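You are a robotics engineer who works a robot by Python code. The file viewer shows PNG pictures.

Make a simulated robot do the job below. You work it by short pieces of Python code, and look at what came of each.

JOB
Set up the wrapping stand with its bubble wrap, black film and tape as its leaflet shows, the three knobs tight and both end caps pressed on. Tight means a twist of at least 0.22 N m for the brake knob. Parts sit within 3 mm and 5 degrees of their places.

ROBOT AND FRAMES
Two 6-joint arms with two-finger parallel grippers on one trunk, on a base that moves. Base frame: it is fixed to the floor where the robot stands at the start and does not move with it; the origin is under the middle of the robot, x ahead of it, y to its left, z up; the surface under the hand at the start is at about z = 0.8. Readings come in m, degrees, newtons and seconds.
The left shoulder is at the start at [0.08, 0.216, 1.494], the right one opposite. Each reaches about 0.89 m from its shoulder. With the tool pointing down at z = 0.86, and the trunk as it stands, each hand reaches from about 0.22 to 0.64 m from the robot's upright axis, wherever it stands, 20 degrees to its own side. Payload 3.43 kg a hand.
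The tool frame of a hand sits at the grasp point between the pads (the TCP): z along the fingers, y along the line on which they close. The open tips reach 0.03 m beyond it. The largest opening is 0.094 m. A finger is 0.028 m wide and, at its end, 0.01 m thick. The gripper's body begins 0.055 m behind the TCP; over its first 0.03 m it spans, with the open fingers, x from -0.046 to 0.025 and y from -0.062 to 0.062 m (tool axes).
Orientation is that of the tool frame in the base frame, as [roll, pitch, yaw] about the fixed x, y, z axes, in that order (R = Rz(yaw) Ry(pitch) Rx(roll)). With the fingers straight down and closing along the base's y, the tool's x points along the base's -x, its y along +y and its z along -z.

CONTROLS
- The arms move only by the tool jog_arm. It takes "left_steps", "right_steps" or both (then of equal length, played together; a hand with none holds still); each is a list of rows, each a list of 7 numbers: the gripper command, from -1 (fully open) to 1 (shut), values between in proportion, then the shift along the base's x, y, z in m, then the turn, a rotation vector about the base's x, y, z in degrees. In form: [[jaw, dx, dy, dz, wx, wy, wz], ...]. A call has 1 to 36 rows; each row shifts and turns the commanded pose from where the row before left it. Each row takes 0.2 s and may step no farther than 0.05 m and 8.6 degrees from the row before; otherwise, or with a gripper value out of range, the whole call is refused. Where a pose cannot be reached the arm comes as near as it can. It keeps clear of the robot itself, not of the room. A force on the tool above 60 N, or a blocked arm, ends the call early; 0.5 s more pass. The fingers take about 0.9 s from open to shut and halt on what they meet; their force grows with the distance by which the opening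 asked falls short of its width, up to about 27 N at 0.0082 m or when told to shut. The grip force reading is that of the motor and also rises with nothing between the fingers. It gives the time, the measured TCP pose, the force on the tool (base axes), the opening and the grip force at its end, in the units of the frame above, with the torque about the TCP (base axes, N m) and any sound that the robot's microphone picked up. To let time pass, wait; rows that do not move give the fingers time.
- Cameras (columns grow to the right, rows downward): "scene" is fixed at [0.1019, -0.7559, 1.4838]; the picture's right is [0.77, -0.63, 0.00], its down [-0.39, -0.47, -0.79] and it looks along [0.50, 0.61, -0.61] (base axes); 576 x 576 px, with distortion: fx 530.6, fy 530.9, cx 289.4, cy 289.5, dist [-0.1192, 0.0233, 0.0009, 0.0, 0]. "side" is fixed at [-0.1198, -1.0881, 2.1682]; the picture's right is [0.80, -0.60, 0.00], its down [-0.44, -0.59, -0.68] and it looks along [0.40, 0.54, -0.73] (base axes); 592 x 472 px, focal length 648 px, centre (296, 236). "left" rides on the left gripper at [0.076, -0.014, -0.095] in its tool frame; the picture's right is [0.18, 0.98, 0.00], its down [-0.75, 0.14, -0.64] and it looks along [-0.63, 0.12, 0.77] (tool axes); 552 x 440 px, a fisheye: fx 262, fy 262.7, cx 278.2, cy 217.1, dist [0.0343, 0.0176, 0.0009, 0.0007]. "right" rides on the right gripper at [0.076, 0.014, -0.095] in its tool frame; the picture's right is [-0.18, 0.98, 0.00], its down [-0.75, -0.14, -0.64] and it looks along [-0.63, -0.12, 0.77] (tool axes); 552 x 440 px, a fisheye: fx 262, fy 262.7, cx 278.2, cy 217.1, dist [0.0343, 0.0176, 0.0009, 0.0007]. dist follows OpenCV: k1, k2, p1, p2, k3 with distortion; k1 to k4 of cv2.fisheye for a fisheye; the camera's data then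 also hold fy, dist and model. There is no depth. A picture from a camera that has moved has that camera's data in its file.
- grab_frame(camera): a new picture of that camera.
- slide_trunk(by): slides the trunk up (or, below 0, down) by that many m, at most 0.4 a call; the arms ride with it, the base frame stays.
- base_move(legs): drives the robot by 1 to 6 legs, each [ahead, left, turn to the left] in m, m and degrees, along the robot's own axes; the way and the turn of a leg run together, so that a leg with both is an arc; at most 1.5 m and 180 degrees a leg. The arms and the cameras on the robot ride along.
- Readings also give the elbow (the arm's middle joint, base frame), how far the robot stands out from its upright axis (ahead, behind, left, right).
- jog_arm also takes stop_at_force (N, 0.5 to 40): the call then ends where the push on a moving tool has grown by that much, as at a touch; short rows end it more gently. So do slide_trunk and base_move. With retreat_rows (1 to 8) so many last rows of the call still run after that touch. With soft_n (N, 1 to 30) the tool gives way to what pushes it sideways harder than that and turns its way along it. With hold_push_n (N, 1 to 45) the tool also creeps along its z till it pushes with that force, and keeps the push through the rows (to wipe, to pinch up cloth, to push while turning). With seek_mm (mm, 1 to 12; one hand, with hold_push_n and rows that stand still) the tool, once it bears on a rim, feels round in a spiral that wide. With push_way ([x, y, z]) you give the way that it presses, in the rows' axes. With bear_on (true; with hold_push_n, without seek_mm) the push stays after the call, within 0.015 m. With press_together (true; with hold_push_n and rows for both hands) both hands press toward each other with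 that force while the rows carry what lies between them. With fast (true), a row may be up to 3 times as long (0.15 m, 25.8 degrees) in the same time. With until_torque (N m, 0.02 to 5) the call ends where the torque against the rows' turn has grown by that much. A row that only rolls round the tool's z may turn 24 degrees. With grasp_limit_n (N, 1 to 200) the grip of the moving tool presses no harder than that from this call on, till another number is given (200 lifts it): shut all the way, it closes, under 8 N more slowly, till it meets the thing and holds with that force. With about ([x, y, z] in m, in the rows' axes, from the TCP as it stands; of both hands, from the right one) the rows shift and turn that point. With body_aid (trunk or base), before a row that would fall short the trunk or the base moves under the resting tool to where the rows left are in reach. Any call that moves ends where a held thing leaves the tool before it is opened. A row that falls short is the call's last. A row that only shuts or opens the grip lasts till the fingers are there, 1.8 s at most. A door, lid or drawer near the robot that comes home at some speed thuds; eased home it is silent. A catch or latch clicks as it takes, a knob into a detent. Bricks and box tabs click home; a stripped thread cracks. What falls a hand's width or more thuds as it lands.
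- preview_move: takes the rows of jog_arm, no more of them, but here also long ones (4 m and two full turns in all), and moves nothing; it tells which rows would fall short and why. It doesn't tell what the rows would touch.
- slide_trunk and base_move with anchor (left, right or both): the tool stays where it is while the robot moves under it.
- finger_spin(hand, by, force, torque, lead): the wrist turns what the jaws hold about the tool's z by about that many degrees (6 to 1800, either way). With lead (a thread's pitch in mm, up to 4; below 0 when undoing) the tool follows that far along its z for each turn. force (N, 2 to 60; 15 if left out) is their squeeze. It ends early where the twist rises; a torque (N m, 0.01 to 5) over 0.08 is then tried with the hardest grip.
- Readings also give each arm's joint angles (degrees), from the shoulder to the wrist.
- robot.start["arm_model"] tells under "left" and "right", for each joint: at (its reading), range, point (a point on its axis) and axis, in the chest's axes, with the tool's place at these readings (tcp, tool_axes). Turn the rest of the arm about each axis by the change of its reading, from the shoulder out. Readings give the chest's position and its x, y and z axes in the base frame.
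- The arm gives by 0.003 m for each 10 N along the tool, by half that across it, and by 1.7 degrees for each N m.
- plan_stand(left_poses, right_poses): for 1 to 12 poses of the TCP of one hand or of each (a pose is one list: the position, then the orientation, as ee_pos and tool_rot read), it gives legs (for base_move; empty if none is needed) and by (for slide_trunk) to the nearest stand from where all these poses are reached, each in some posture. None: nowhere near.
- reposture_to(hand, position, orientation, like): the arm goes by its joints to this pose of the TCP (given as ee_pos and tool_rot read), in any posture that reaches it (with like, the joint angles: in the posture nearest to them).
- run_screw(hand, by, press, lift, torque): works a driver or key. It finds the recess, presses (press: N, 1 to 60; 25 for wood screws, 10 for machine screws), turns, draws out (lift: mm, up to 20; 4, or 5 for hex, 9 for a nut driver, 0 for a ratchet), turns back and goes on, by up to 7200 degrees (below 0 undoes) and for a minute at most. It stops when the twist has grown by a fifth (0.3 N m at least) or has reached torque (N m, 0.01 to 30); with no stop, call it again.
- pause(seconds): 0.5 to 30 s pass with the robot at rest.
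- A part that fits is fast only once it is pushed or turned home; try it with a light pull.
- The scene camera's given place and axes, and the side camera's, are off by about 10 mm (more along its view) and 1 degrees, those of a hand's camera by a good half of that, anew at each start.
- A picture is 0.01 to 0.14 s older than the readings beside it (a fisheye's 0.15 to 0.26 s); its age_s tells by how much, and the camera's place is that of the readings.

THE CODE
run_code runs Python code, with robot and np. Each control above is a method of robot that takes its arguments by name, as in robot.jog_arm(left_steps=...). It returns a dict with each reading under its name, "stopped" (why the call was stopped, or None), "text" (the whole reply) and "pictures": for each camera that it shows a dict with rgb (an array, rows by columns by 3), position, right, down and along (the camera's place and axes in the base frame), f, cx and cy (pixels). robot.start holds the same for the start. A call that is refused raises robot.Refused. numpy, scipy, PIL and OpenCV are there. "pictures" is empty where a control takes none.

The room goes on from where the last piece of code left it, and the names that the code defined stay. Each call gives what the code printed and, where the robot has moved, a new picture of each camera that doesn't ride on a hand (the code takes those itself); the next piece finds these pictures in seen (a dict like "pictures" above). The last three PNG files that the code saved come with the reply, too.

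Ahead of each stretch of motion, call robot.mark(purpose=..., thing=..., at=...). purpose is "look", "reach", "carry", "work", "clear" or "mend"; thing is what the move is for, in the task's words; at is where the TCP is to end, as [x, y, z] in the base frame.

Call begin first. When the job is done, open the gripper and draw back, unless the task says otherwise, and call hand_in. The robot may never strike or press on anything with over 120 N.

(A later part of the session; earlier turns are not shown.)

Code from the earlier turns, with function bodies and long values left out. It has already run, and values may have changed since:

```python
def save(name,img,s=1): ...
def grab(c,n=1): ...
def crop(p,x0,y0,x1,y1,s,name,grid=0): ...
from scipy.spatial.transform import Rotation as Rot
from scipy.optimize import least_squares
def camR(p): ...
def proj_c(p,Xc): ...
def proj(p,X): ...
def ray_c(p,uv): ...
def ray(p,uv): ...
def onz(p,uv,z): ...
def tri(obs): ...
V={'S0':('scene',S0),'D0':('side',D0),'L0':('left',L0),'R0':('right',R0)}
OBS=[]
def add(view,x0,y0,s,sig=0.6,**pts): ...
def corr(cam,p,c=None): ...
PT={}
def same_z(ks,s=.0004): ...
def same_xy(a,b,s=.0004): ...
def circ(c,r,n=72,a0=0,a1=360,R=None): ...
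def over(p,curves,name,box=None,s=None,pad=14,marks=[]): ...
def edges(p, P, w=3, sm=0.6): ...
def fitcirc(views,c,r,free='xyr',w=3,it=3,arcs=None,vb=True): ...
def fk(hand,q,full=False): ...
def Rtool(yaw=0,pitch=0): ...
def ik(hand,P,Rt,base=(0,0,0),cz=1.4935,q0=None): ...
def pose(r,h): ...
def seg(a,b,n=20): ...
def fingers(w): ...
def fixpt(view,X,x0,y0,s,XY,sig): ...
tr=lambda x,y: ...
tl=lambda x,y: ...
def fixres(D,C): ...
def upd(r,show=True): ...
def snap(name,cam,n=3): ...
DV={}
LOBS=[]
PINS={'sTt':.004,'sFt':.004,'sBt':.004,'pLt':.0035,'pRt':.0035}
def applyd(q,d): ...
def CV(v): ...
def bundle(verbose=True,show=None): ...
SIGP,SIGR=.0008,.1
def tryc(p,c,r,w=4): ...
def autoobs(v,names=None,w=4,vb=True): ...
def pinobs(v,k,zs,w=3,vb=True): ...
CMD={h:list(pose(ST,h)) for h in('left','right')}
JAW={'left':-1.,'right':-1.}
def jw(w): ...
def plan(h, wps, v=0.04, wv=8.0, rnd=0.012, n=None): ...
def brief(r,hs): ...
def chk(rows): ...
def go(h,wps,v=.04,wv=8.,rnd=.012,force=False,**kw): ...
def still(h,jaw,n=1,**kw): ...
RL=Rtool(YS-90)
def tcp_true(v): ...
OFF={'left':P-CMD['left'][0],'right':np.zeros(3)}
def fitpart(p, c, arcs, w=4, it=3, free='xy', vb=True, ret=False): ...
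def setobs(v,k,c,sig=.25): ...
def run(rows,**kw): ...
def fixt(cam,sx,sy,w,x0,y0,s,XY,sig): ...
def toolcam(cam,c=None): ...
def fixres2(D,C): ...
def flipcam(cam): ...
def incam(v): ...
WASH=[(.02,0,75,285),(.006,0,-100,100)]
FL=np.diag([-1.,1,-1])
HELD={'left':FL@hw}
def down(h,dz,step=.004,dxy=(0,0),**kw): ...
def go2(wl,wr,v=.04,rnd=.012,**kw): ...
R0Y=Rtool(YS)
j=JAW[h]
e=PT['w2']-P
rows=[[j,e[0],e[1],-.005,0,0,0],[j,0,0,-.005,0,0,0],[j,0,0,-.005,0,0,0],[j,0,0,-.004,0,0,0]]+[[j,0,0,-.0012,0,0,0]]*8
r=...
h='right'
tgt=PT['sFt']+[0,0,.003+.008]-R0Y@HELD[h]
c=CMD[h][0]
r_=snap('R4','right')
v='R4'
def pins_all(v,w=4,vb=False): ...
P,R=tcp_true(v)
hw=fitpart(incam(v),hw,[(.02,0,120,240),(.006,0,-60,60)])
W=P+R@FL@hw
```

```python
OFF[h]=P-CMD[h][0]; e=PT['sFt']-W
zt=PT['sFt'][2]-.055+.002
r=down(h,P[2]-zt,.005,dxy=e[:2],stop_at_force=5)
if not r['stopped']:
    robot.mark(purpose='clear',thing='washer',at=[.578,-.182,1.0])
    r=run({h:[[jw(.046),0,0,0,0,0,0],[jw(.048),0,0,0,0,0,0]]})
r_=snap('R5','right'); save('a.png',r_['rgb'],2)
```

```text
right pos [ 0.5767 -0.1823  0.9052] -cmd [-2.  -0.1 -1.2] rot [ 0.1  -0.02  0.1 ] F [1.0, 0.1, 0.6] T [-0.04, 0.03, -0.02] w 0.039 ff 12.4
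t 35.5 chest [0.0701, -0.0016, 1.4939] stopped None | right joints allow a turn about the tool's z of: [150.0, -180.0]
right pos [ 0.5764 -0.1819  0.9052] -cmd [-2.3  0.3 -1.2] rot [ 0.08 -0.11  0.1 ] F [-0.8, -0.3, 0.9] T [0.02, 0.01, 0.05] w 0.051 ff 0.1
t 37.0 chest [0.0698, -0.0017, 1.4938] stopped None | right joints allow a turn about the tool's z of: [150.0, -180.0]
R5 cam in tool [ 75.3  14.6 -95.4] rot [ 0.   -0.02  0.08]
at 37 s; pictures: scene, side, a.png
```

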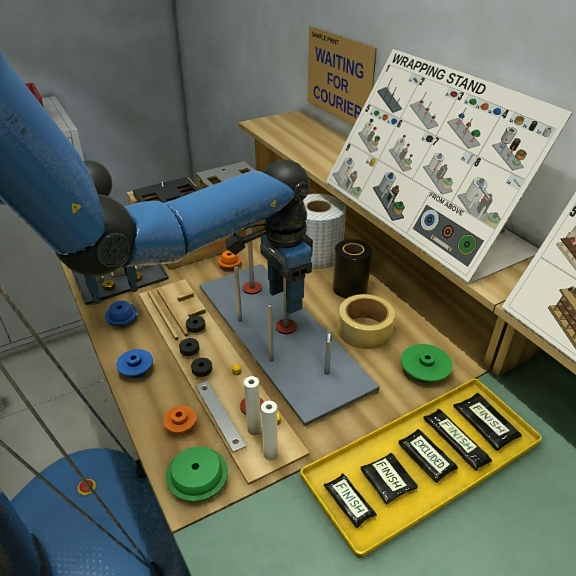

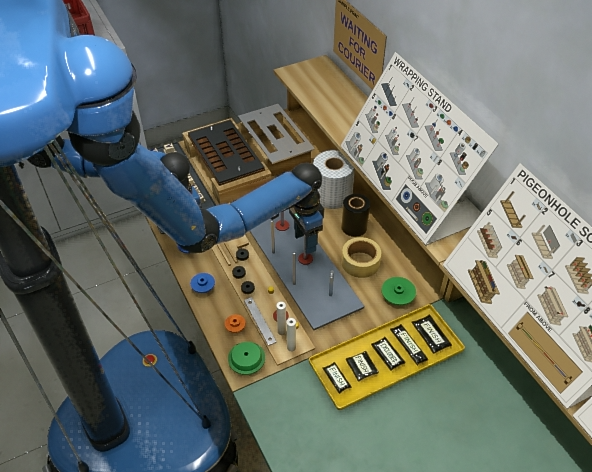

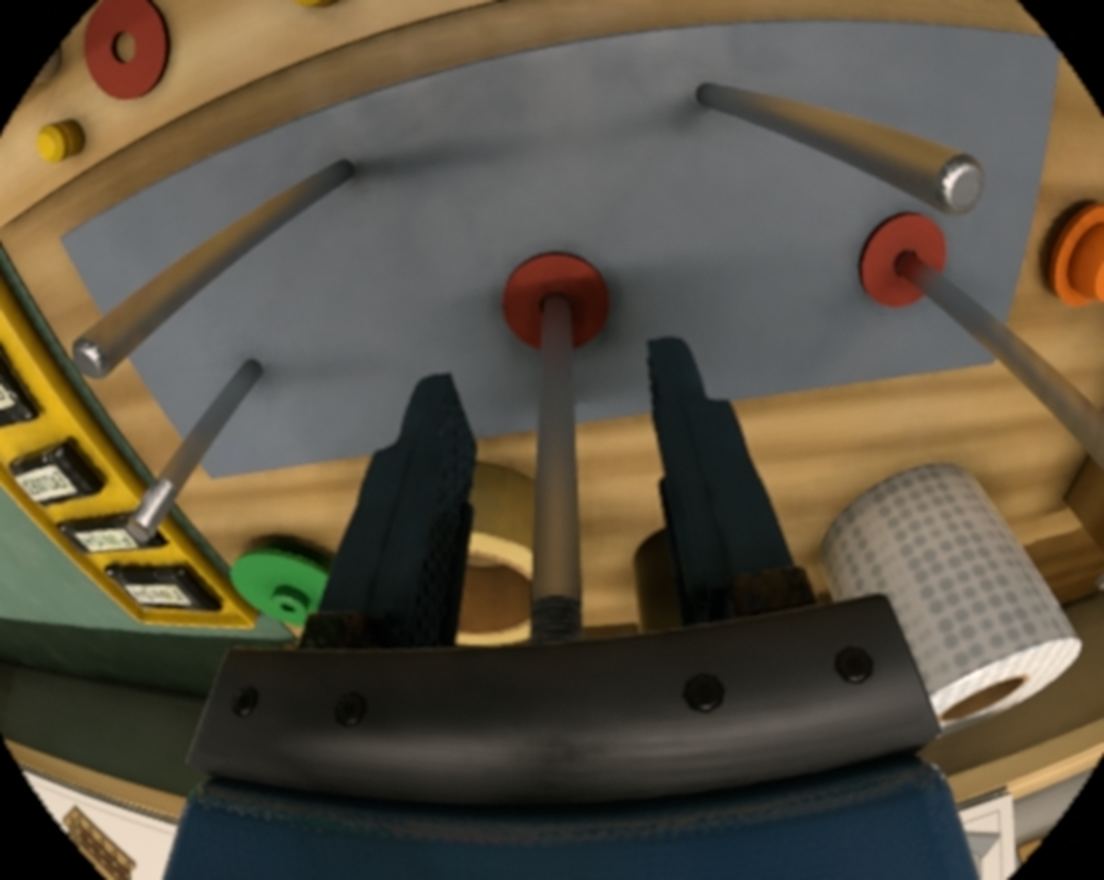

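```python
v='R5'
autoobs(v,['grUp'],w=5); setobs(v,'w3',fitpart(CV(v),PT['w3'],WASH,w=4)); pins_all(v,4,True)
add(v,0,0,2,sig=.7,plNR=(61,237),plFR=(213,479),pLt=(962,185),pRt=(89,358),cap2=(52,144))
bundle(show=list(PINS)+['w3','cap2'])
P,R=tcp_true(v); OFF[h]=P-CMD[h][0]; print(OFF)
R40=Rtool(40)
robot.mark(purpose='reach',thing='third washer',at=[.416,-.293,.836])
c=CMD[h][0]; w3=PT['w3']
go(h,[(c+[0,0,.10],R0Y),([.46,-.265,.995],Rtool(28)),([w3[0],w3[1],.96],R40),(np.r_[w3[:2],.872]-OFF[h],R40)])
r_=snap('R6','right'); save('a.png',r_['rgb'],2)
```

```text
R5 grUp[ 1.5 -0.9]
c [ 0.4167 -0.2943  0.8095] med 0.10 n 81
R5 sBt -0.9(d9.9) -1.2(d9.6) -1.4(d9.6) -1.6(d9.9) -
R5 sFt -0.2(d9.4) -0.4(d9.9) - -0.4(d9.6) -0.6(d9.9)
R5 sTt 0.7(d9.7) 0.8(d9.5) 0.9(d9.4)
R5 pLt -1.6(d8.0) -1.9(d7.9) -2.6(d7.8) -3.0(d7.9)
R5 pRt 1.0(d7.5) 1.4(d7.6) 1.9(d7.5) 2.3(d7.6)
scene [12.   4.1 -8.5] [-0.12 -0.07  0.03] sd [1.6 1.6 1.7] [0.1  0.09 0.09]
side [ 3.3  1.2 -2.8] [-0.57 -0.28 -0.2 ] sd [3.5 3.8 3.3] [0.12 0.12 0.11]
left [-1.5 -0.4  3.1] [-0.08  0.04  0.1 ] sd [0.3 0.4 0.6] [0.08 0.08 0.08]
right [ 0.  -8.5  0.9] [ 0.47 -0.21 -0.  ] sd [0.4 0.3 0.6] [0.07 0.09 0.08]
L7 [ 0.5 -0.1  0.6] [ 0.03 -0.04  0.  ]
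L8 [-0.2 -0.2  0.3] [-0.07  0.02  0.07]
L11 [0.9 0.4 0.9] [-0.01  0.03  0.03]
R2 [ 0.2 -0.2  1. ] [-0.01 -0.03 -0.  ]
L12 [-0.5  0.7  0.4] [ 0.02 -0.08 -0.14]
R3 [0.  0.1 0.3] [ 0.02 -0.    0.  ]
R4 [ 1.9  0.2 -0.5] [ 0.04 -0.01 -0.  ]
R5 [-0.7  0.5 -0.8] [-0.04  0.   -0.04]
pRt [ 0.502  -0.2339  0.9373] sd [0.4 0.5 0.6] S0:0.1 R1:1.1 R4:0.8 R5:0.5
sTt [ 0.5569 -0.3192  0.9087] sd [0.6 0.5 0.8] S0:0.4 D0:0.4 R0:0.5 R1:0.2
sBt [ 0.5988 -0.0432  0.9859] sd [0.4 0.4 0.6] D0:0.6 L7:0.3 R0:0.2 L8:0.1 R4:0.2
sFt [ 0.5777 -0.1824  0.9599] sd [0.4 0.4 0.8] D0:1.1 L0:0.2
pLt [ 0.5208 -0.1105  0.9373] sd [0.3 0.4 0.5] R0:0.5 L0:0.7 R1:0.7 L7:0.6 R4:0.8 R5:0.6
cap2 [ 0.4271 -0.342   0.8178] sd [0.7 0.9 0.9] R1:0.6 R2:0.8 R4:0.4 R5:0.1
w3 [ 0.4161 -0.2933  0.8095] sd [0.5 0.5 0.5] R0:0.2 R1:0.1 L7:0.1 L8:0.1 R2:0.0 R3:0.0 R4:0.0 R5:0.1
{'left': array([-0.002 ,  0.0042,  0.0022]), 'right': array([-0.0023, -0.0003, -0.0005])}
right pos [ 0.4172 -0.2933  0.8728] -cmd [-1.2 -0.3  0.3] rot [ 0.05 -0.22 -0.1 ] F [-0.4, -1.0, 0.1] T [-0.02, 0.02, 0.0] w 0.0478 ff 0.1
t 40.1 chest [0.0697, -0.0017, 1.4939] stopped None | right joints allow a turn about the tool's z of: [220.0, -110.0]
R6 cam in tool [ 76.3  14.9 -94.5] rot [-0.04  0.01  0.04]
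at 40 s; pictures: scene, side, a.png
```

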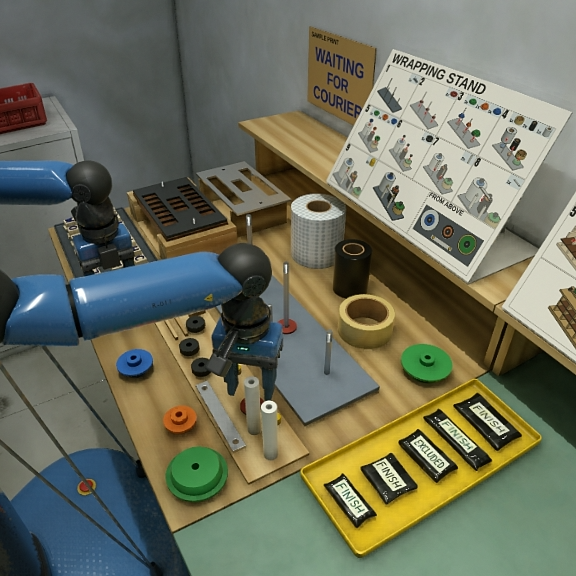

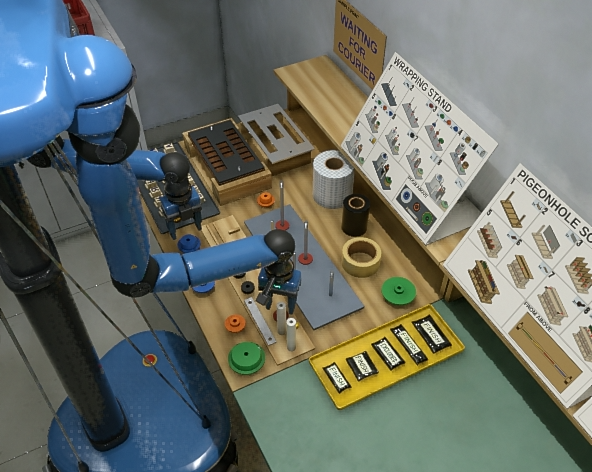

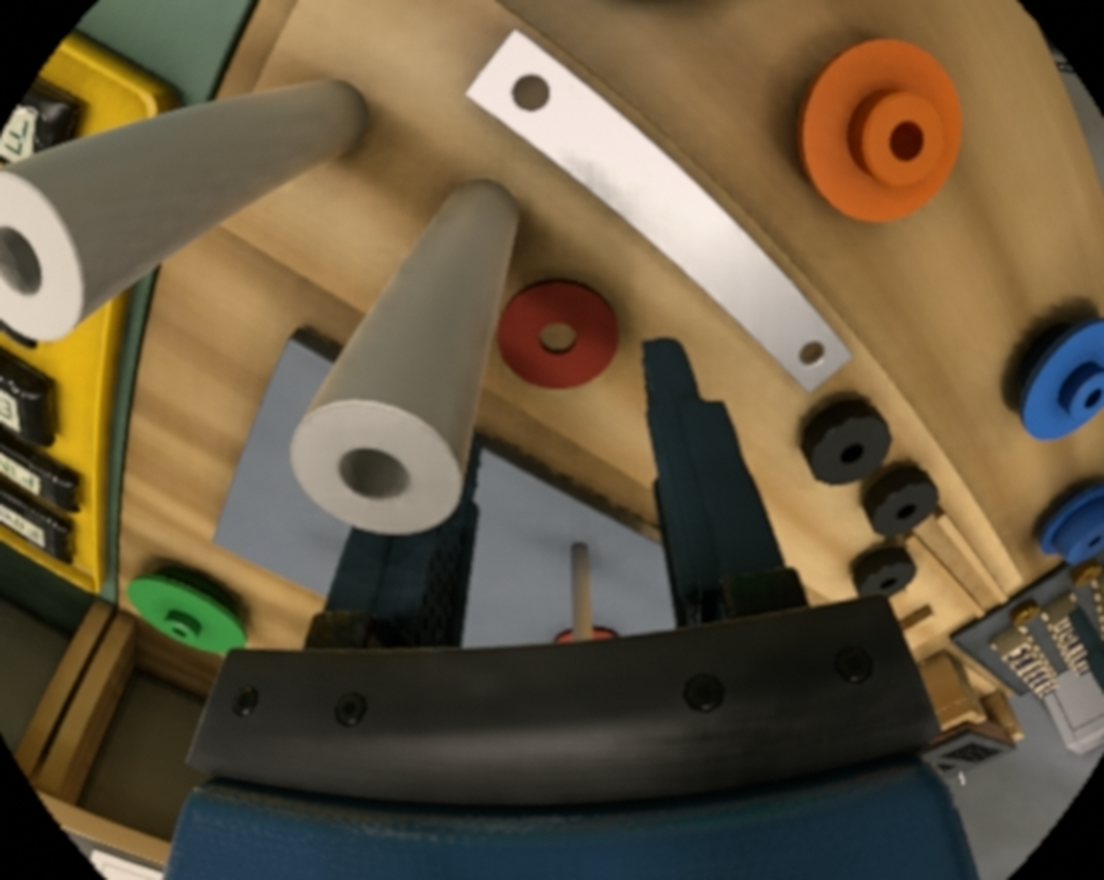

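```python
v='R6'
autoobs(v,['kA','kB','kC','barL','barR','orUp','grUp','slvL'],w=5); setobs(v,'w3',fitpart(CV(v),PT['w3'],[(.02,0,75,200),(.006,0,-100,100)],w=4))
bundle(show=['w3','slvL','slvR','cap2'])
P,R=tcp_true(v); OFF[h]=P-CMD[h][0]; print(OFF)
for k in('w3','slvL','slvR','cap2'): print(k,R.T@(PT[k]-P))
j=JAW[h]; e=PT['w3']-P; dz=P[2]-.8395; n=int(np.ceil(dz/.005))
rows=[[j,0,0,-dz/n,0,0,0] for i in range(n)]+[[j,0,0,-.0012,0,0,0]]*7; rows[0][1:3]=e[:2]
r=run({h:rows},stop_at_force=3)
if r['stopped'] and r['right_ee_pos'][2]<.8385:
    r=run({h:[[j,0,0,.0003,0,0,0],[jw(.028),0,0,0,0,0,0],[jw(.028),0,0,0,0,0,0]]},grasp_limit_n=15)
r_=snap('R7','right'); save('a.png',r_['rgb'],2)
```

```text
R6 kB[1.3 0.2] kC[1.2 0. ] barL[1.2 0. ] barR[1.3 0.4] orUp[1.2 0.2] slvL[1.2 0.4]
c [ 0.4176 -0.2928  0.8095] med 0.10 n 79
scene [12.   4.2 -8. ] [-0.11 -0.07  0.  ] sd [1.5 1.5 1.7] [0.09 0.09 0.09]
side [ 3.3  1.5 -2.1] [-0.56 -0.29 -0.23] sd [3.5 3.6 3.2] [0.12 0.12 0.11]
left [-1.5 -0.4  3.1] [-0.09  0.06  0.09] sd [0.3 0.3 0.6] [0.08 0.08 0.08]
right [ 0.1 -8.6  0.9] [ 0.46 -0.19 -0.01] sd [0.4 0.3 0.6] [0.07 0.08 0.08]
L8 [-0.2 -0.2  0.3] [-0.07  0.02  0.07]
L11 [0.9 0.4 0.8] [-0.01  0.03  0.03]
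R2 [ 0.3 -0.3  1. ] [-0.02 -0.03  0.  ]
L12 [-0.5  0.6  0.4] [ 0.01 -0.08 -0.14]
R3 [0.2 0.1 0.4] [ 0.   -0.01  0.01]
R4 [ 1.9  0.3 -0.5] [ 0.04 -0.   -0.  ]
R5 [-0.6  0.6 -0.8] [-0.05  0.01 -0.04]
R6 [-0.9 -0.3  0. ] [ 0.02  0.04 -0.  ]
slvL [ 0.3917 -0.3328  0.9161] sd [0.5 0.5 0.5] S0:0.0 D0:0.0 R0:0.0 R1:0.0 R6:0.0
slvR [ 0.3833 -0.3853  0.9162] sd [0.6 0.6 0.6] S0:0.1 D0:0.1 R0:0.0 R1:0.0
cap2 [ 0.4273 -0.3418  0.8179] sd [0.7 0.9 0.9] R1:0.6 R2:0.8 R4:0.4 R5:0.1
w3 [ 0.4164 -0.2931  0.8097] sd [0.5 0.4 0.5] R0:0.2 R1:0.2 L7:0.1 L8:0.1 R2:0.1 R3:0.1 R4:0.0 R5:0.1 R6:0.2
{'left': array([-0.002 ,  0.0042,  0.0022]), 'right': array([-0.0021, -0.001 ,  0.0009])}
w3 [-0.0004  0.0007  0.0637]
slvL [ 0.0437 -0.014  -0.0429]
slvR [ 0.0838 -0.0489 -0.043 ]
cap2 [ 0.0224 -0.0437  0.0554]
right pos [ 0.4188 -0.2922  0.8362] -cmd [ 0.4 -0.1  0.9] rot [ 0.06 -0.08 -0.1 ] F [-0.2, 0.0, 0.7] T [0.04, 0.0, 0.01] w 0.0478 ff 0.3
t 43.0 chest [0.07, -0.0017, 1.4938] stopped stopped in row 12 (right hand): the force on the tool changed by as much as was asked; the commanded pose now lies on the row's line, as far along as the tool got | right joints allow a turn about the tool's z of: [220.0, -120.0] / stopped in row 12 (right hand): the force on the tool changed by as much as was asked; the commanded pose now lies on the row's line, as far along as the tool got
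right pos [ 0.4171 -0.2921  0.8368] -cmd [-1.3 -0.   1.2] rot [ 0.06 -0.08 -0.1 ] F [-0.9, 0.5, 0.6] T [0.02, 0.0, 0.04] w 0.0387 ff 12.7
t 44.4 chest [0.0699, -0.0017, 1.4939] stopped None | right joints allow a turn about the tool's z of: [220.0, -120.0]
R7 cam in tool [ 77.   15.6 -94. ] rot [ 0.03  0.07 -0.05]
at 44 s; pictures: scene, side, a.png
```

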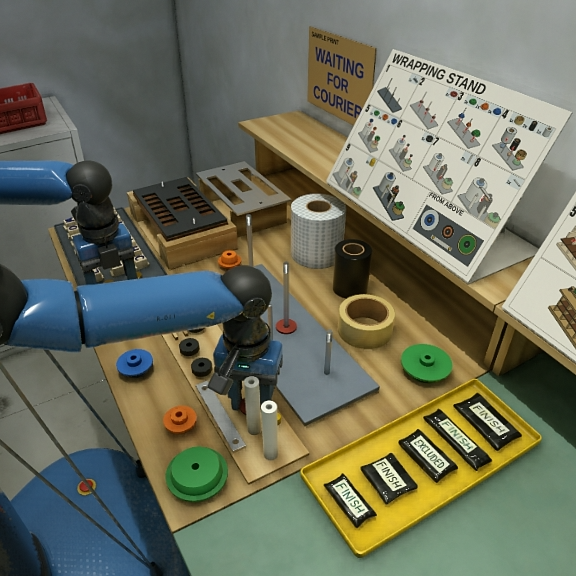

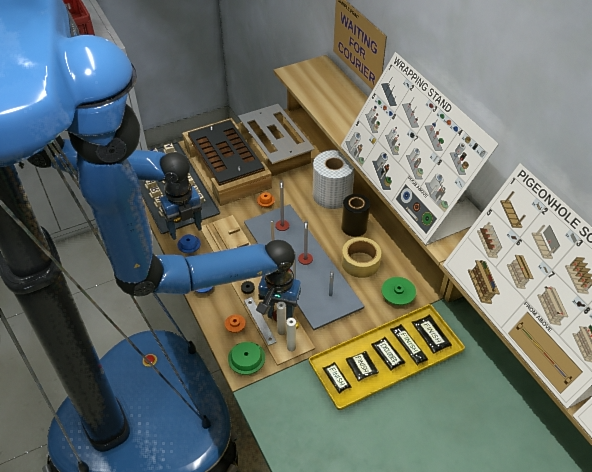

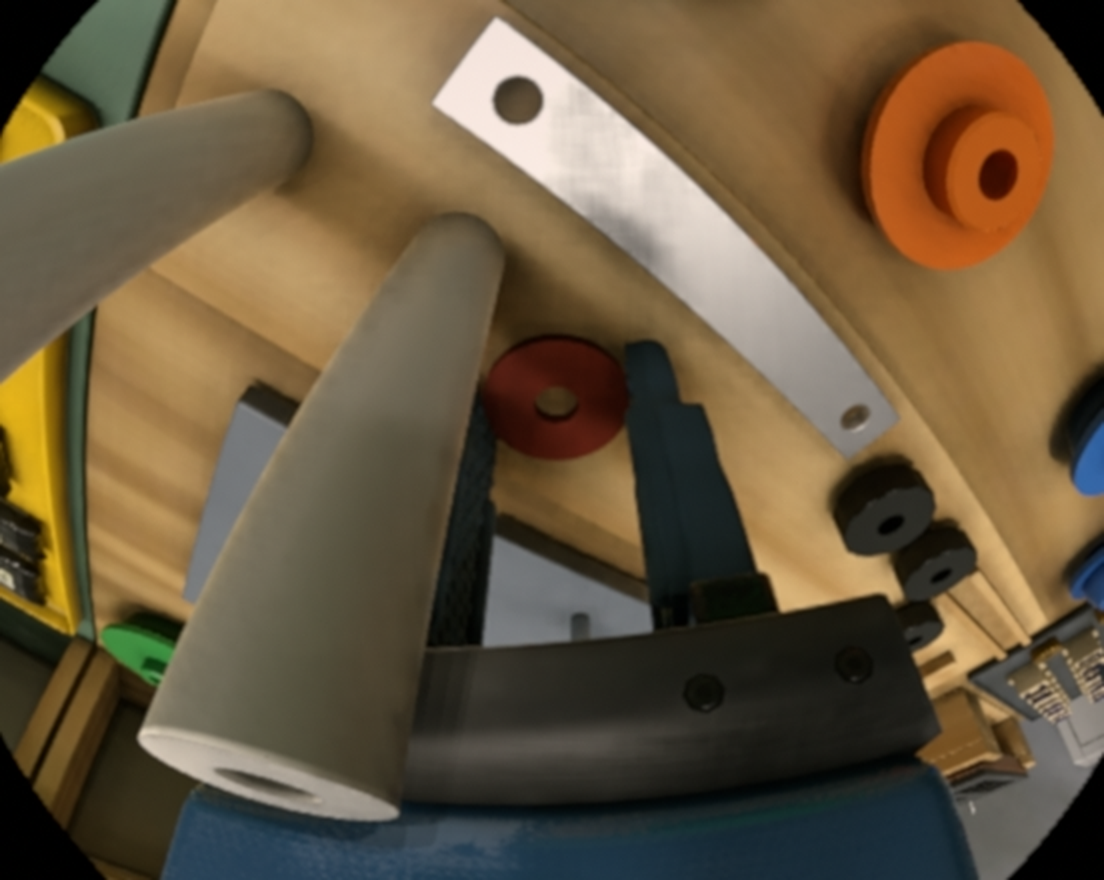

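```python
def solve_view(v,vb=True):
    # pose of one view from the known points alone
    cam,p=V[v]; q0=corr(cam,p)
    os_=[o for o in OBS if o[0]==v and o[1] in PT]; ls=[o for o in LOBS if o[0]==v]
    def f(d):
        q=applyd(q0,d); r=[d/np.r_[[SIGP]*3,[np.radians(SIGR)]*3]]
        for o in os_: r.append((proj(q,PT[o[1]])[0]-o[2])/o[3])
        for o in ls: r.append([((proj(q,np.r_[PT[o[1]][:2],o[2]])[0]-o[3])@o[4])/o[5]])
        return np.concatenate(r)
    s=least_squares(f,DV.get(v,np.zeros(6)),loss='soft_l1',f_scale=1.5,x_scale=.001); DV[v]=s.x
    sd=np.sqrt(np.diag(np.linalg.inv(s.jac.T@s.jac)))
    P,R=tcp_true(v); OFF[cam]=P-CMD[cam][0]
    if vb: print(v,'n',len(os_),len(ls),'rms %.2f'%np.sqrt(np.mean(s.fun[6:]**2)),'sd',np.round(sd[:3]*1e3,2),'tcp',P,'off',np.round(OFF[cam]*1e3,1),'rot',np.round(np.degrees(Rot.from_matrix(R@CMD[cam][1].T).as_rotvec()),2))
    return P,R
v='R7'; autoobs(v,['kB','kC','barL','barR','orUp'],w=5); P,R=solve_view(v)
hw=fitpart(incam(v),[0,0,PT['w3'][2]-P[2]],[(.02,0,120,240),(.006,0,-100,100)]); HELD[h]=FL@hw
tgt=PT['sTt']+[0,0,.003+.008]-R40@HELD[h]
robot.mark(purpose='carry',thing='washer to the tape spindle',at=[.557,-.319,.856])
c=CMD[h][0]
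go(h,[(c+[0,0,.07],R40),([.47,-.303,.948],R40),(tgt-OFF[h],R40)],rnd=.012)
v='R8'; r_=snap(v,'right'); over(r_,[seg(PT[k[:2]+'b'],PT[k],30) for k in PINS],'a.png',box=(0,0,552,330),s=2)
```

```text
R7 kB[-0.3  1.4] kC[-0.2  1.2] barL[-0.2  1.2] barR[-0.   0.5] orUp[-0.5  1.1]
R7 n 5 0 rms 0.35 sd [0.21 0.17 0.2 ] tcp [ 0.4164 -0.2931  0.8363] off [-2.  -1.   0.7] rot [ 0.04 -0.1  -0.15]
c [ 0.0002  0.0003 -0.0266] med 0.10 n 74
right pos [ 0.5574 -0.3173  0.9466] -cmd [-1.7  1.1  1. ] rot [ 0.06 -0.08 -0.1 ] F [0.0, 0.2, 0.5] T [0.0, -0.01, 0.01] w 0.0387 ff 13.1
t 46.5 chest [0.0697, -0.0017, 1.4939] stopped None | right joints allow a turn about the tool's z of: [220.0, -120.0]
R8 cam in tool [ 77.   14.8 -93.8] rot [-0.03 -0.03  0.1 ]
a.png box (0, 0, 552, 330) s 2
at 46 s; pictures: scene, side, a.png
```

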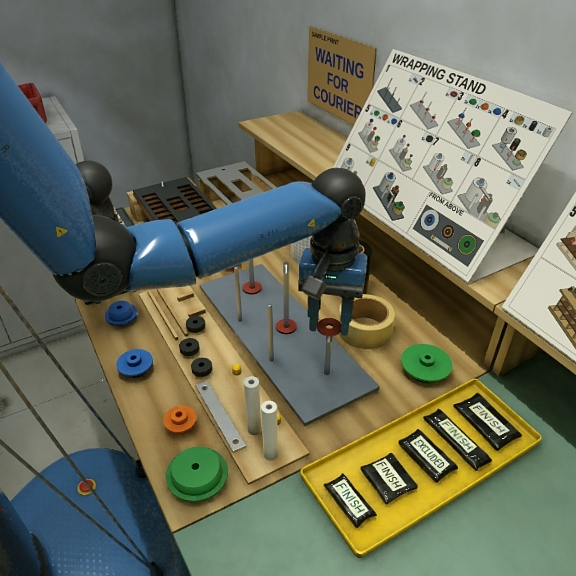

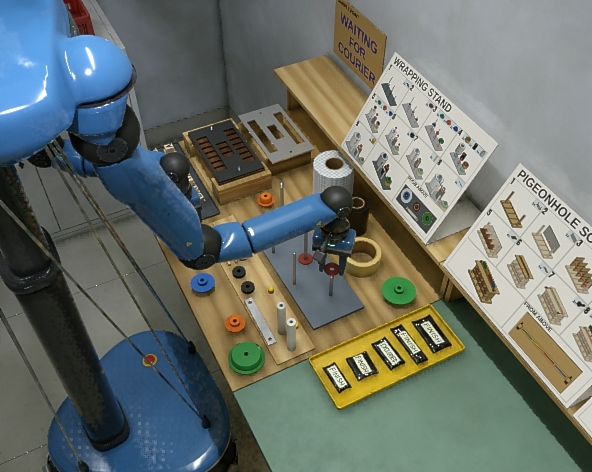

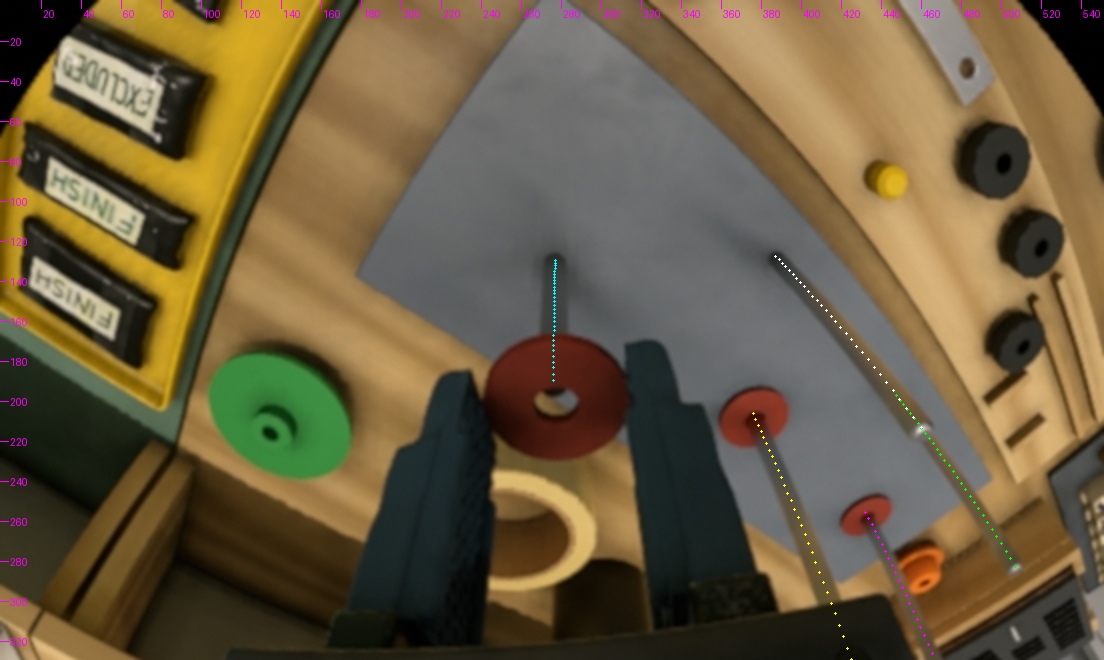

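```python
autoobs(v,['kA','kB','kC','barL','grUp','orLo'],w=4)
pinobs(v,'sTt',[.82,.835,.85,.865]); pinobs(v,'pRt',[.825,.85,.88]); pinobs(v,'sFt',[.835,.85,.87])
add(v,0,0,2,sig=.7,plFR=(356,274),sTb=(555,264))
bundle(show=list(PINS)); P,R=solve_view(v)
hw=fitpart(incam(v),hw,[(.02,0,120,240),(.006,0,-60,60)]); W=P+R@FL@hw; e=PT['sTt']-W; print('washer',W,e)
over(CV(v),[circ(PT['sTt'],.0047),circ(W,.006),circ(W,.02)],'b.png')
if np.linalg.norm(e[:2])<.002:
    zt=PT['sTt'][2]-.055+.002
    r=down(h,P[2]-zt,.005,dxy=e[:2],stop_at_force=5)
    if not r['stopped']:
        robot.mark(purpose='clear',thing='washer',at=[.557,-.319,.96])
        r=run({h:[[jw(.046),0,0,0,0,0,0],[jw(.052),0,0,0,0,0,0]]})
    r_=snap('R9','right'); save('a.png',r_['rgb'],2)
```

```text
R8 kA[0.8 0.5] kB[0.8 0.6] kC[0.8 0.6] barL[0.9 0.5] grUp[ 2.2 -0. ] orLo[1.3 0.6]
R8 sTt -0.0(d9.5) -0.1(d10.0) 0.1(d9.7) 0.2(d9.4)
R8 pRt -0.9(d7.8) -1.0(d7.6) -1.2(d7.4)
R8 sFt -0.8(d10.0) -0.7(d9.6) -0.7(d9.3)
scene [11.9  4.1 -7.6] [-0.1  -0.07 -0.02] sd [1.5 1.5 1.6] [0.09 0.08 0.08]
side [ 3.1  1.3 -1.5] [-0.56 -0.28 -0.25] sd [3.4 3.6 3. ] [0.12 0.11 0.1 ]
left [-1.5 -0.4  3. ] [-0.09  0.06  0.08] sd [0.3 0.3 0.5] [0.08 0.08 0.08]
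right [ 0.  -8.7  1. ] [ 0.44 -0.17  0.  ] sd [0.3 0.3 0.6] [0.06 0.08 0.07]
R2 [ 0.4 -0.2  1.1] [-0.03 -0.03  0.01]
L12 [-0.5  0.6  0.4] [ 0.01 -0.08 -0.14]
R3 [0.3 0.1 0.5] [-0.01 -0.01  0.02]
R4 [ 1.9  0.3 -0.4] [ 0.03  0.   -0.  ]
R5 [-0.6  0.7 -0.6] [-0.06  0.02 -0.03]
R6 [-0.7 -0.1  0.2] [0.   0.06 0.01]
R7 [ 0.2 -0.4 -0.5] [ 0.02 -0.03 -0.08]
R8 [-0.6 -0.4 -0.4] [0.03 0.07 0.01]
pRt [ 0.5022 -0.2336  0.9375] sd [0.4 0.4 0.5] S0:0.1 R1:1.2 R4:0.9 R5:0.6
sTt [ 0.557  -0.3188  0.9088] sd [0.5 0.4 0.8] S0:0.4 D0:0.4 R0:0.5 R1:0.2
sBt [ 0.5988 -0.043   0.986 ] sd [0.3 0.3 0.6] D0:0.6 L7:0.3 R0:0.2 L8:0.1 R4:0.2
sFt [ 0.5778 -0.1822  0.9601] sd [0.3 0.4 0.8] D0:1.1 L0:0.2
pLt [ 0.5208 -0.1103  0.9374] sd [0.3 0.3 0.5] R0:0.5 L0:0.7 R1:0.7 L7:0.6 R4:0.9 R5:0.7
R8 n 8 10 rms 0.27 sd [0.3  0.23 0.24] tcp [ 0.5565 -0.3186  0.9461] off [-2.6 -0.3  0.5] rot [ 0.14 -0.01 -0.19]
c [ 0.0001  0.0005 -0.0266] med 0.10 n 55
washer [ 0.5563 -0.3182  0.9195] [ 0.0008 -0.0006 -0.0107]
b.png box (226, 155, 328, 243) s 11
right pos [ 0.5586 -0.3182  0.8541] -cmd [-1.3  0.8 -1.2] rot [ 0.06 -0.08 -0.1 ] F [-0.9, -1.0, 0.1] T [0.01, 0.03, 0.01] w 0.0387 ff 13.1
t 50.7 chest [0.0702, -0.0018, 1.4938] stopped None | right joints allow a turn about the tool's z of: [220.0, -120.0]
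right pos [ 0.5591 -0.3183  0.854 ] -cmd [-0.8  0.7 -1.3] rot [ 0.06 -0.08 -0.1 ] F [0.4, -0.1, 0.0] T [0.0, -0.02, 0.02] w 0.0516 ff 0.2
t 52.0 chest [0.0701, -0.0018, 1.4938] stopped None | right joints allow a turn about the tool's z of: [220.0, -120.0]
R9 cam in tool [ 76.8  14.8 -94.8] rot [-0.03 -0.01  0.03]
at 52 s; pictures: scene, side, b.png, a.png
```

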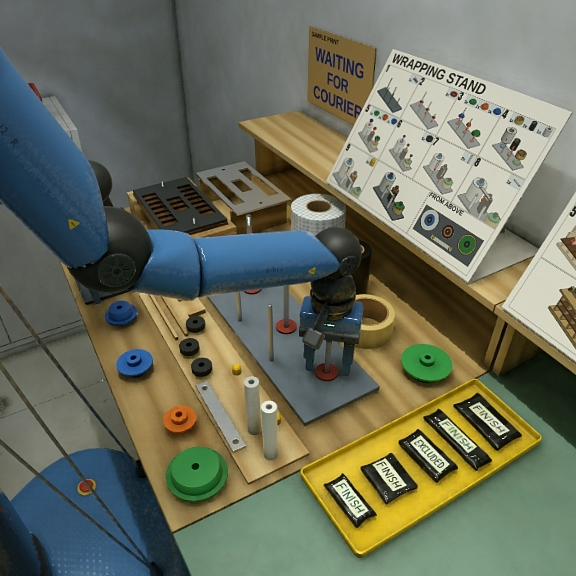

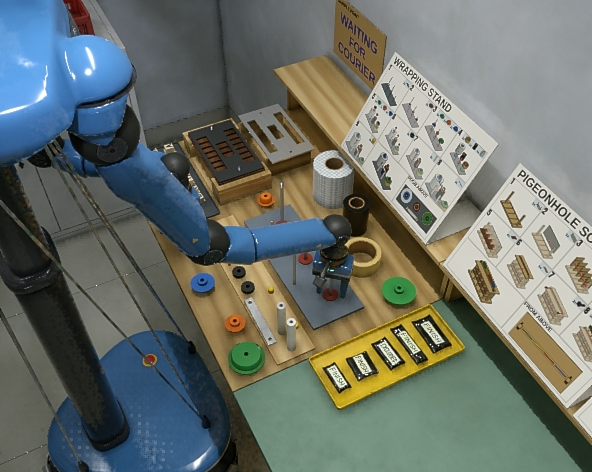

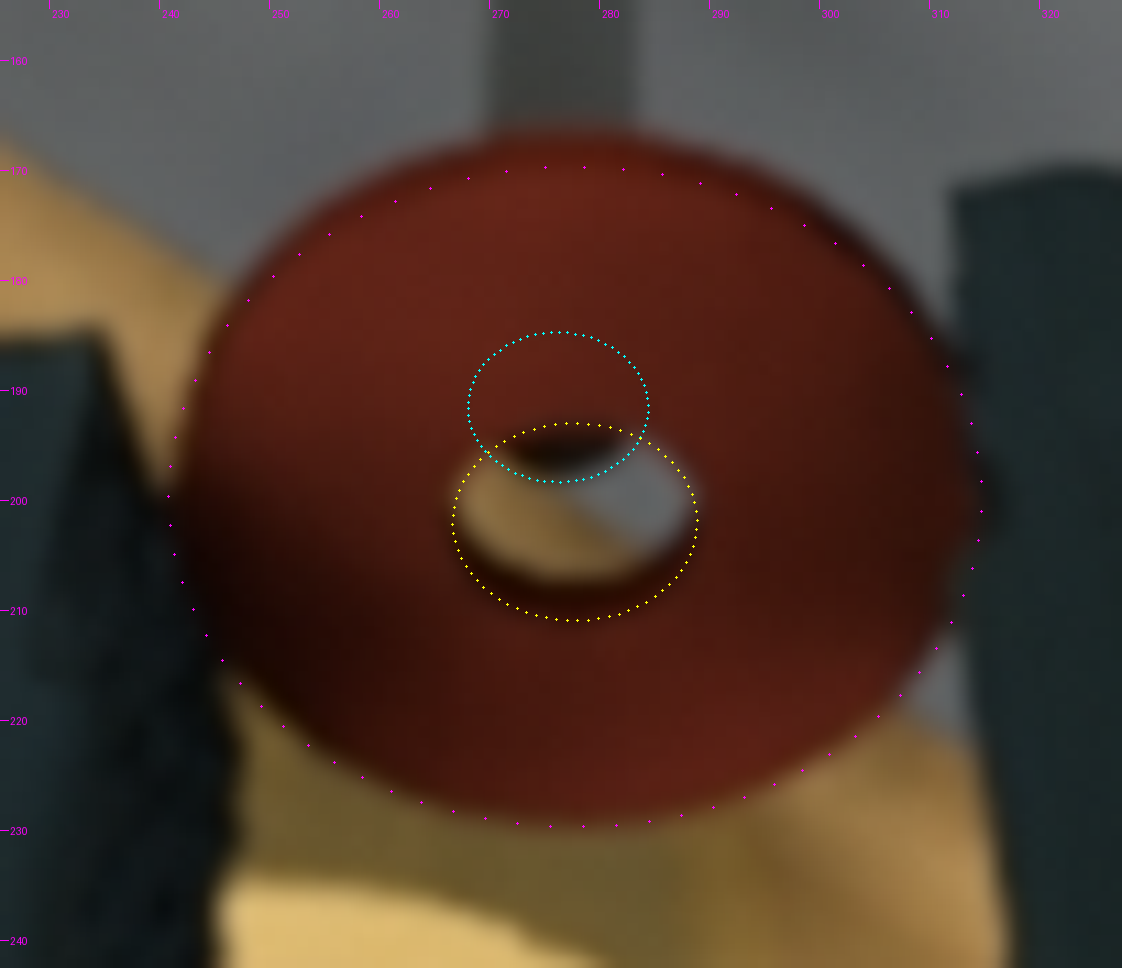

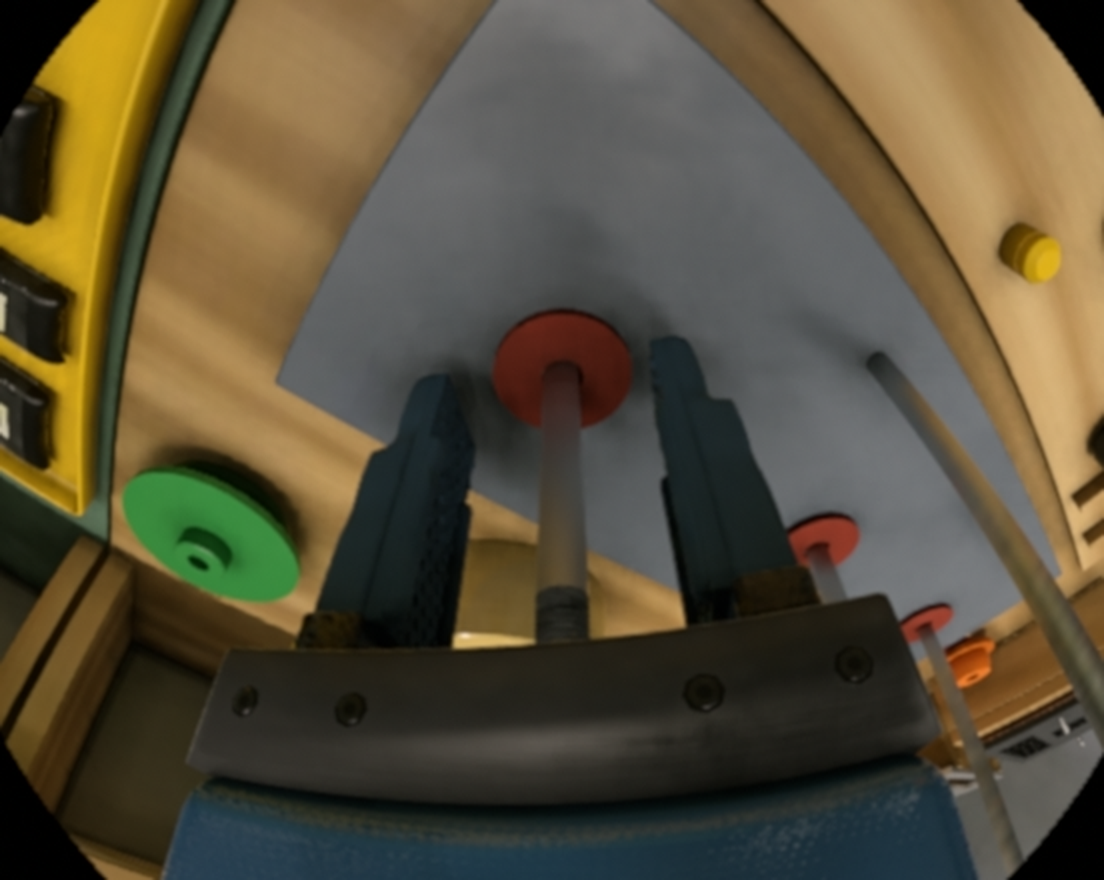

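```python
v='R9'; autoobs(v,['grUp'],w=5); pinobs(v,'sTt',[.835,.85,.865,.88],6); pinobs(v,'pRt',[.825,.85,.88],5); add(v,0,0,2,sig=.7,plFR=(277,383),cap1=(1043,259))
P,R=solve_view(v); print(R.T@(np.r_[PT['sTt'][:2],P[2]-.0266]-P))
over(CV(v),[seg(PT[k[:2]+'b'],PT[k],60) for k in PINS],'a.png',box=(100,100,552,380),s=3)
l=CV('L12')
fitcirc([l],PT['blueLo'],.021,'xyr'); fitcirc([l],PT['blueLo'],.0052,'xyr',w=1.5); fitcirc([l,CV('L2'),CV('L7')],PT['blueLo']-[0,0,.022],.032,'xyzr')
over(l,[circ(PT['blueLo'],.0212),circ(PT['blueLo']-[0,0,.022],.032),circ(PT['blueLo']-[0,0,.022],.0245),circ(PT['blueLo']-[0,0,.0265],.032)],'b.png')
over(CV('S2'),[circ(PT['blueLo'],.0212),circ(PT['blueLo']-[0,0,.022],.032),circ(PT['blueLo']-[0,0,.022],.0245),circ(PT['blueLo']-[0,0,.0265],.032)],'c.png')
```

```text
R9 grUp[-0.1  0.7]
R9 sTt - 0.7(d9.1) 1.1(d9.6) -
R9 pRt -0.0(d7.9) -0.2(d7.6) -0.2(d7.7)
R9 n 3 5 rms 0.72 sd [0.2  0.23 0.32] tcp [ 0.5588 -0.3197  0.855 ] off [-1.  -0.7 -0.3] rot [ 0.06 -0.08 -0.18]
[0.0008 0.0018 0.0266]
a.png box (100, 100, 552, 380) s 3
c [0.3481 0.0539 0.8297] d 43.2 med 0.22 n 61
c [0.3482 0.0544 0.8297] d 10.6 med 0.10 n 72
c [0.3482 0.0544 0.8134] d 64.4 med 0.20 n 194
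b.png box (225, 85, 340, 198) s 10
c.png box (90, 286, 151, 341) s 14
at 52 s; pictures: a.png, b.png, c.png
```

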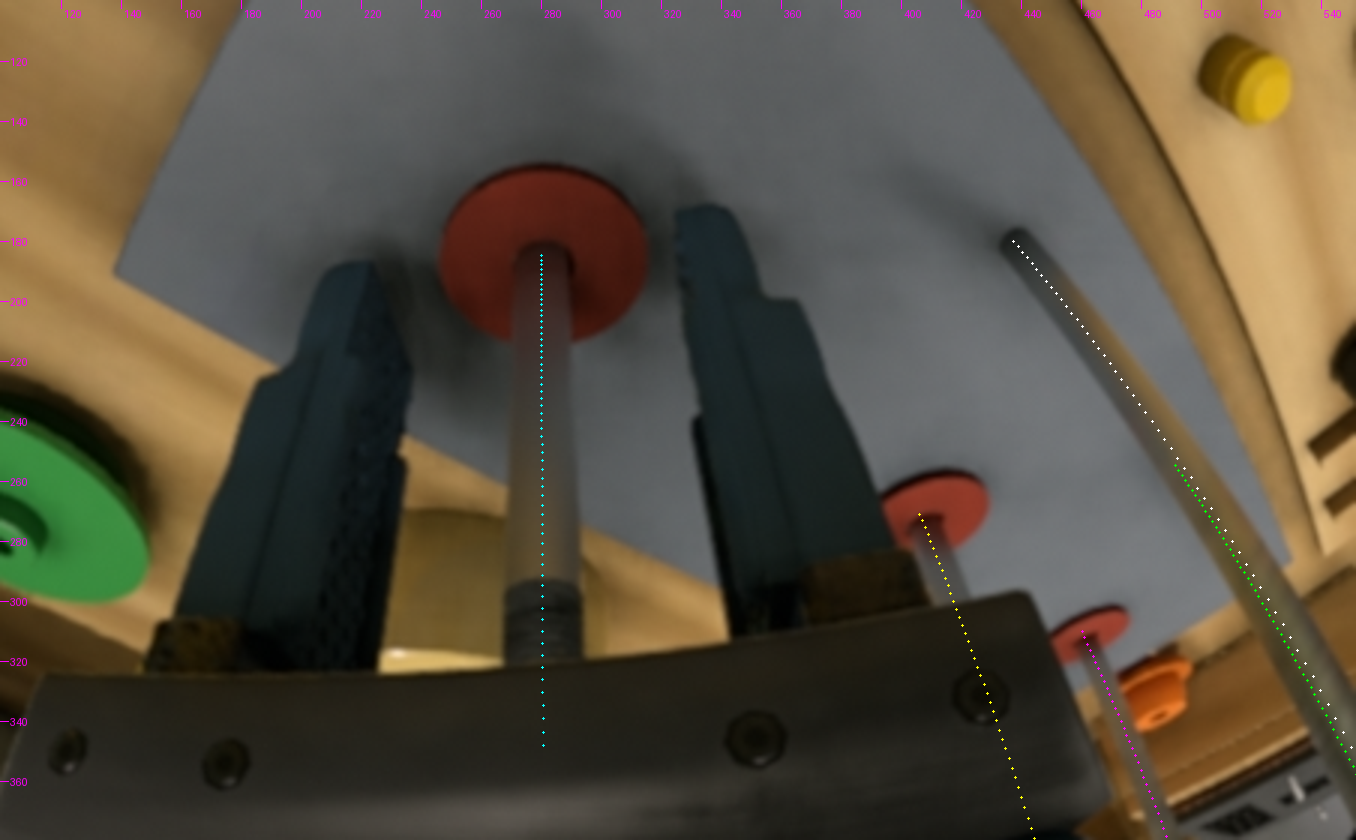

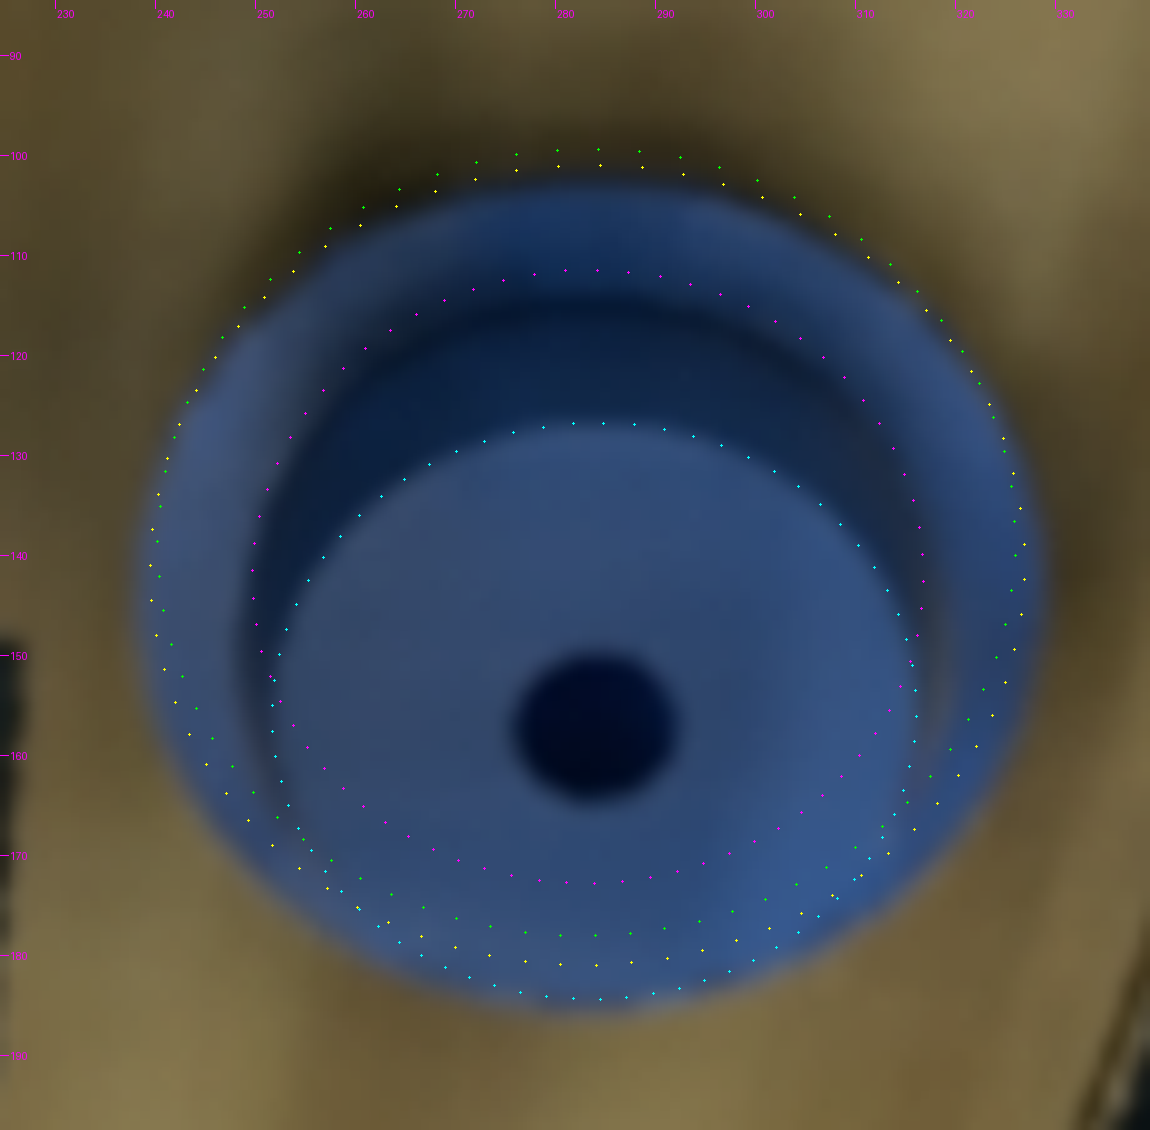

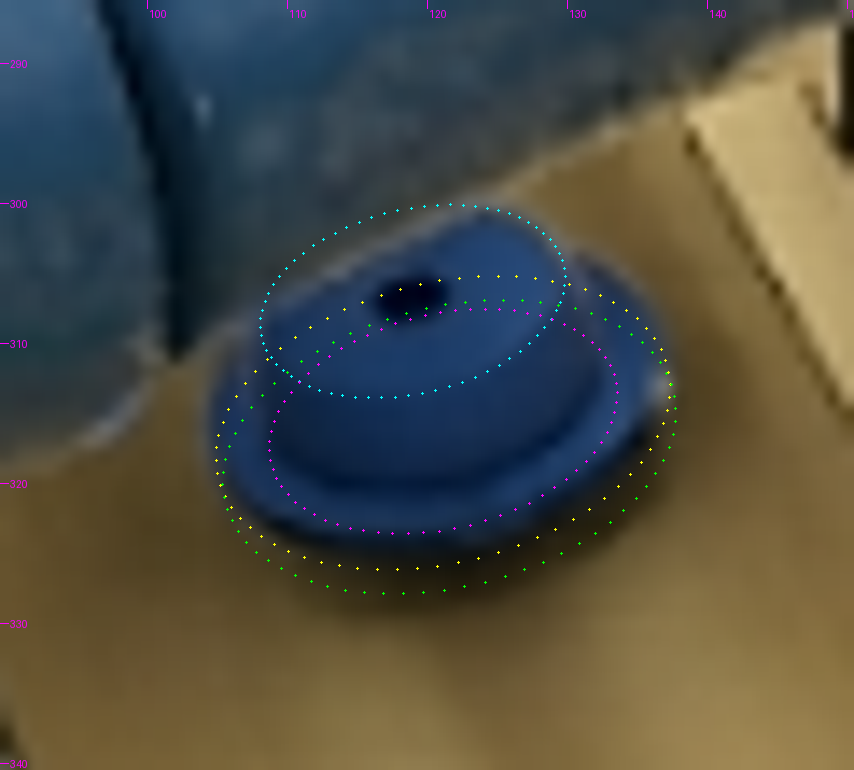

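```python
v='L12'; P,R=solve_view(v)
robot.mark(purpose='reach',thing='blue lower cone',at=[.348,.0545,.8525])
c=CMD['right'][0]; g=PT['grLo']; print(g)
tb=np.r_[PT['blueLo'][:2],.8525]-OFF['left']
go2([(tb,RL,jw(.058))],
    [(c+[0,0,.125],R40),([.34,-.338,.985],R40,jw(.08)),([g[0],g[1],.96],R40,jw(.086)),(np.r_[g[:2],.885]-OFF['right'],R40,jw(.086))])
l=snap('L13','left'); r_=snap('R10','right'); save('a.png',l['rgb'],2); save('b.png',r_['rgb'],2)
autoobs('L13',['blueLo'],w=5); P,R=solve_view('L13'); print(R.T@(PT['blueLo']-P))
```

```text
L12 n 5 2 rms 0.60 sd [0.33 0.39 0.53] tcp [0.3472 0.0571 0.8913] off [-2.   4.1  2.2] rot [0.43 0.03 0.23]
[ 0.2773 -0.3459  0.8276]
NOT RUN: right hand would fall short: row 11, 12, 13, 14, 15 (row 11: the arm would meet the robot's body; short by 0.008 m and 0.0 degrees; no clear posture reaches the last pose from here; it does with the base -0.071 m ahead and 0.071 to the left; it does with the tool turned by [-15.0, 1.0, 0.0] degrees about the base axes; with body_aid the robot looks for a place from which the rows are in reach)
L13 cam in tool [ 75.8 -15.2 -95.1] rot [-0.01 -0.02 -0.08]
R10 cam in tool [ 76.8  14.8 -94.8] rot [-0.03 -0.01  0.03]
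L13 blueLo[ 0.4 -0.3]
L13 n 1 0 rms 0.08 sd [0.32 0.46 0.74] tcp [0.3474 0.0568 0.8909] off [-1.8  3.8  1.8] rot [0.42 0.14 0.37]
[-0.0025  0.0012  0.0612]
at 52 s; pictures: scene, side, a.png, b.png
```

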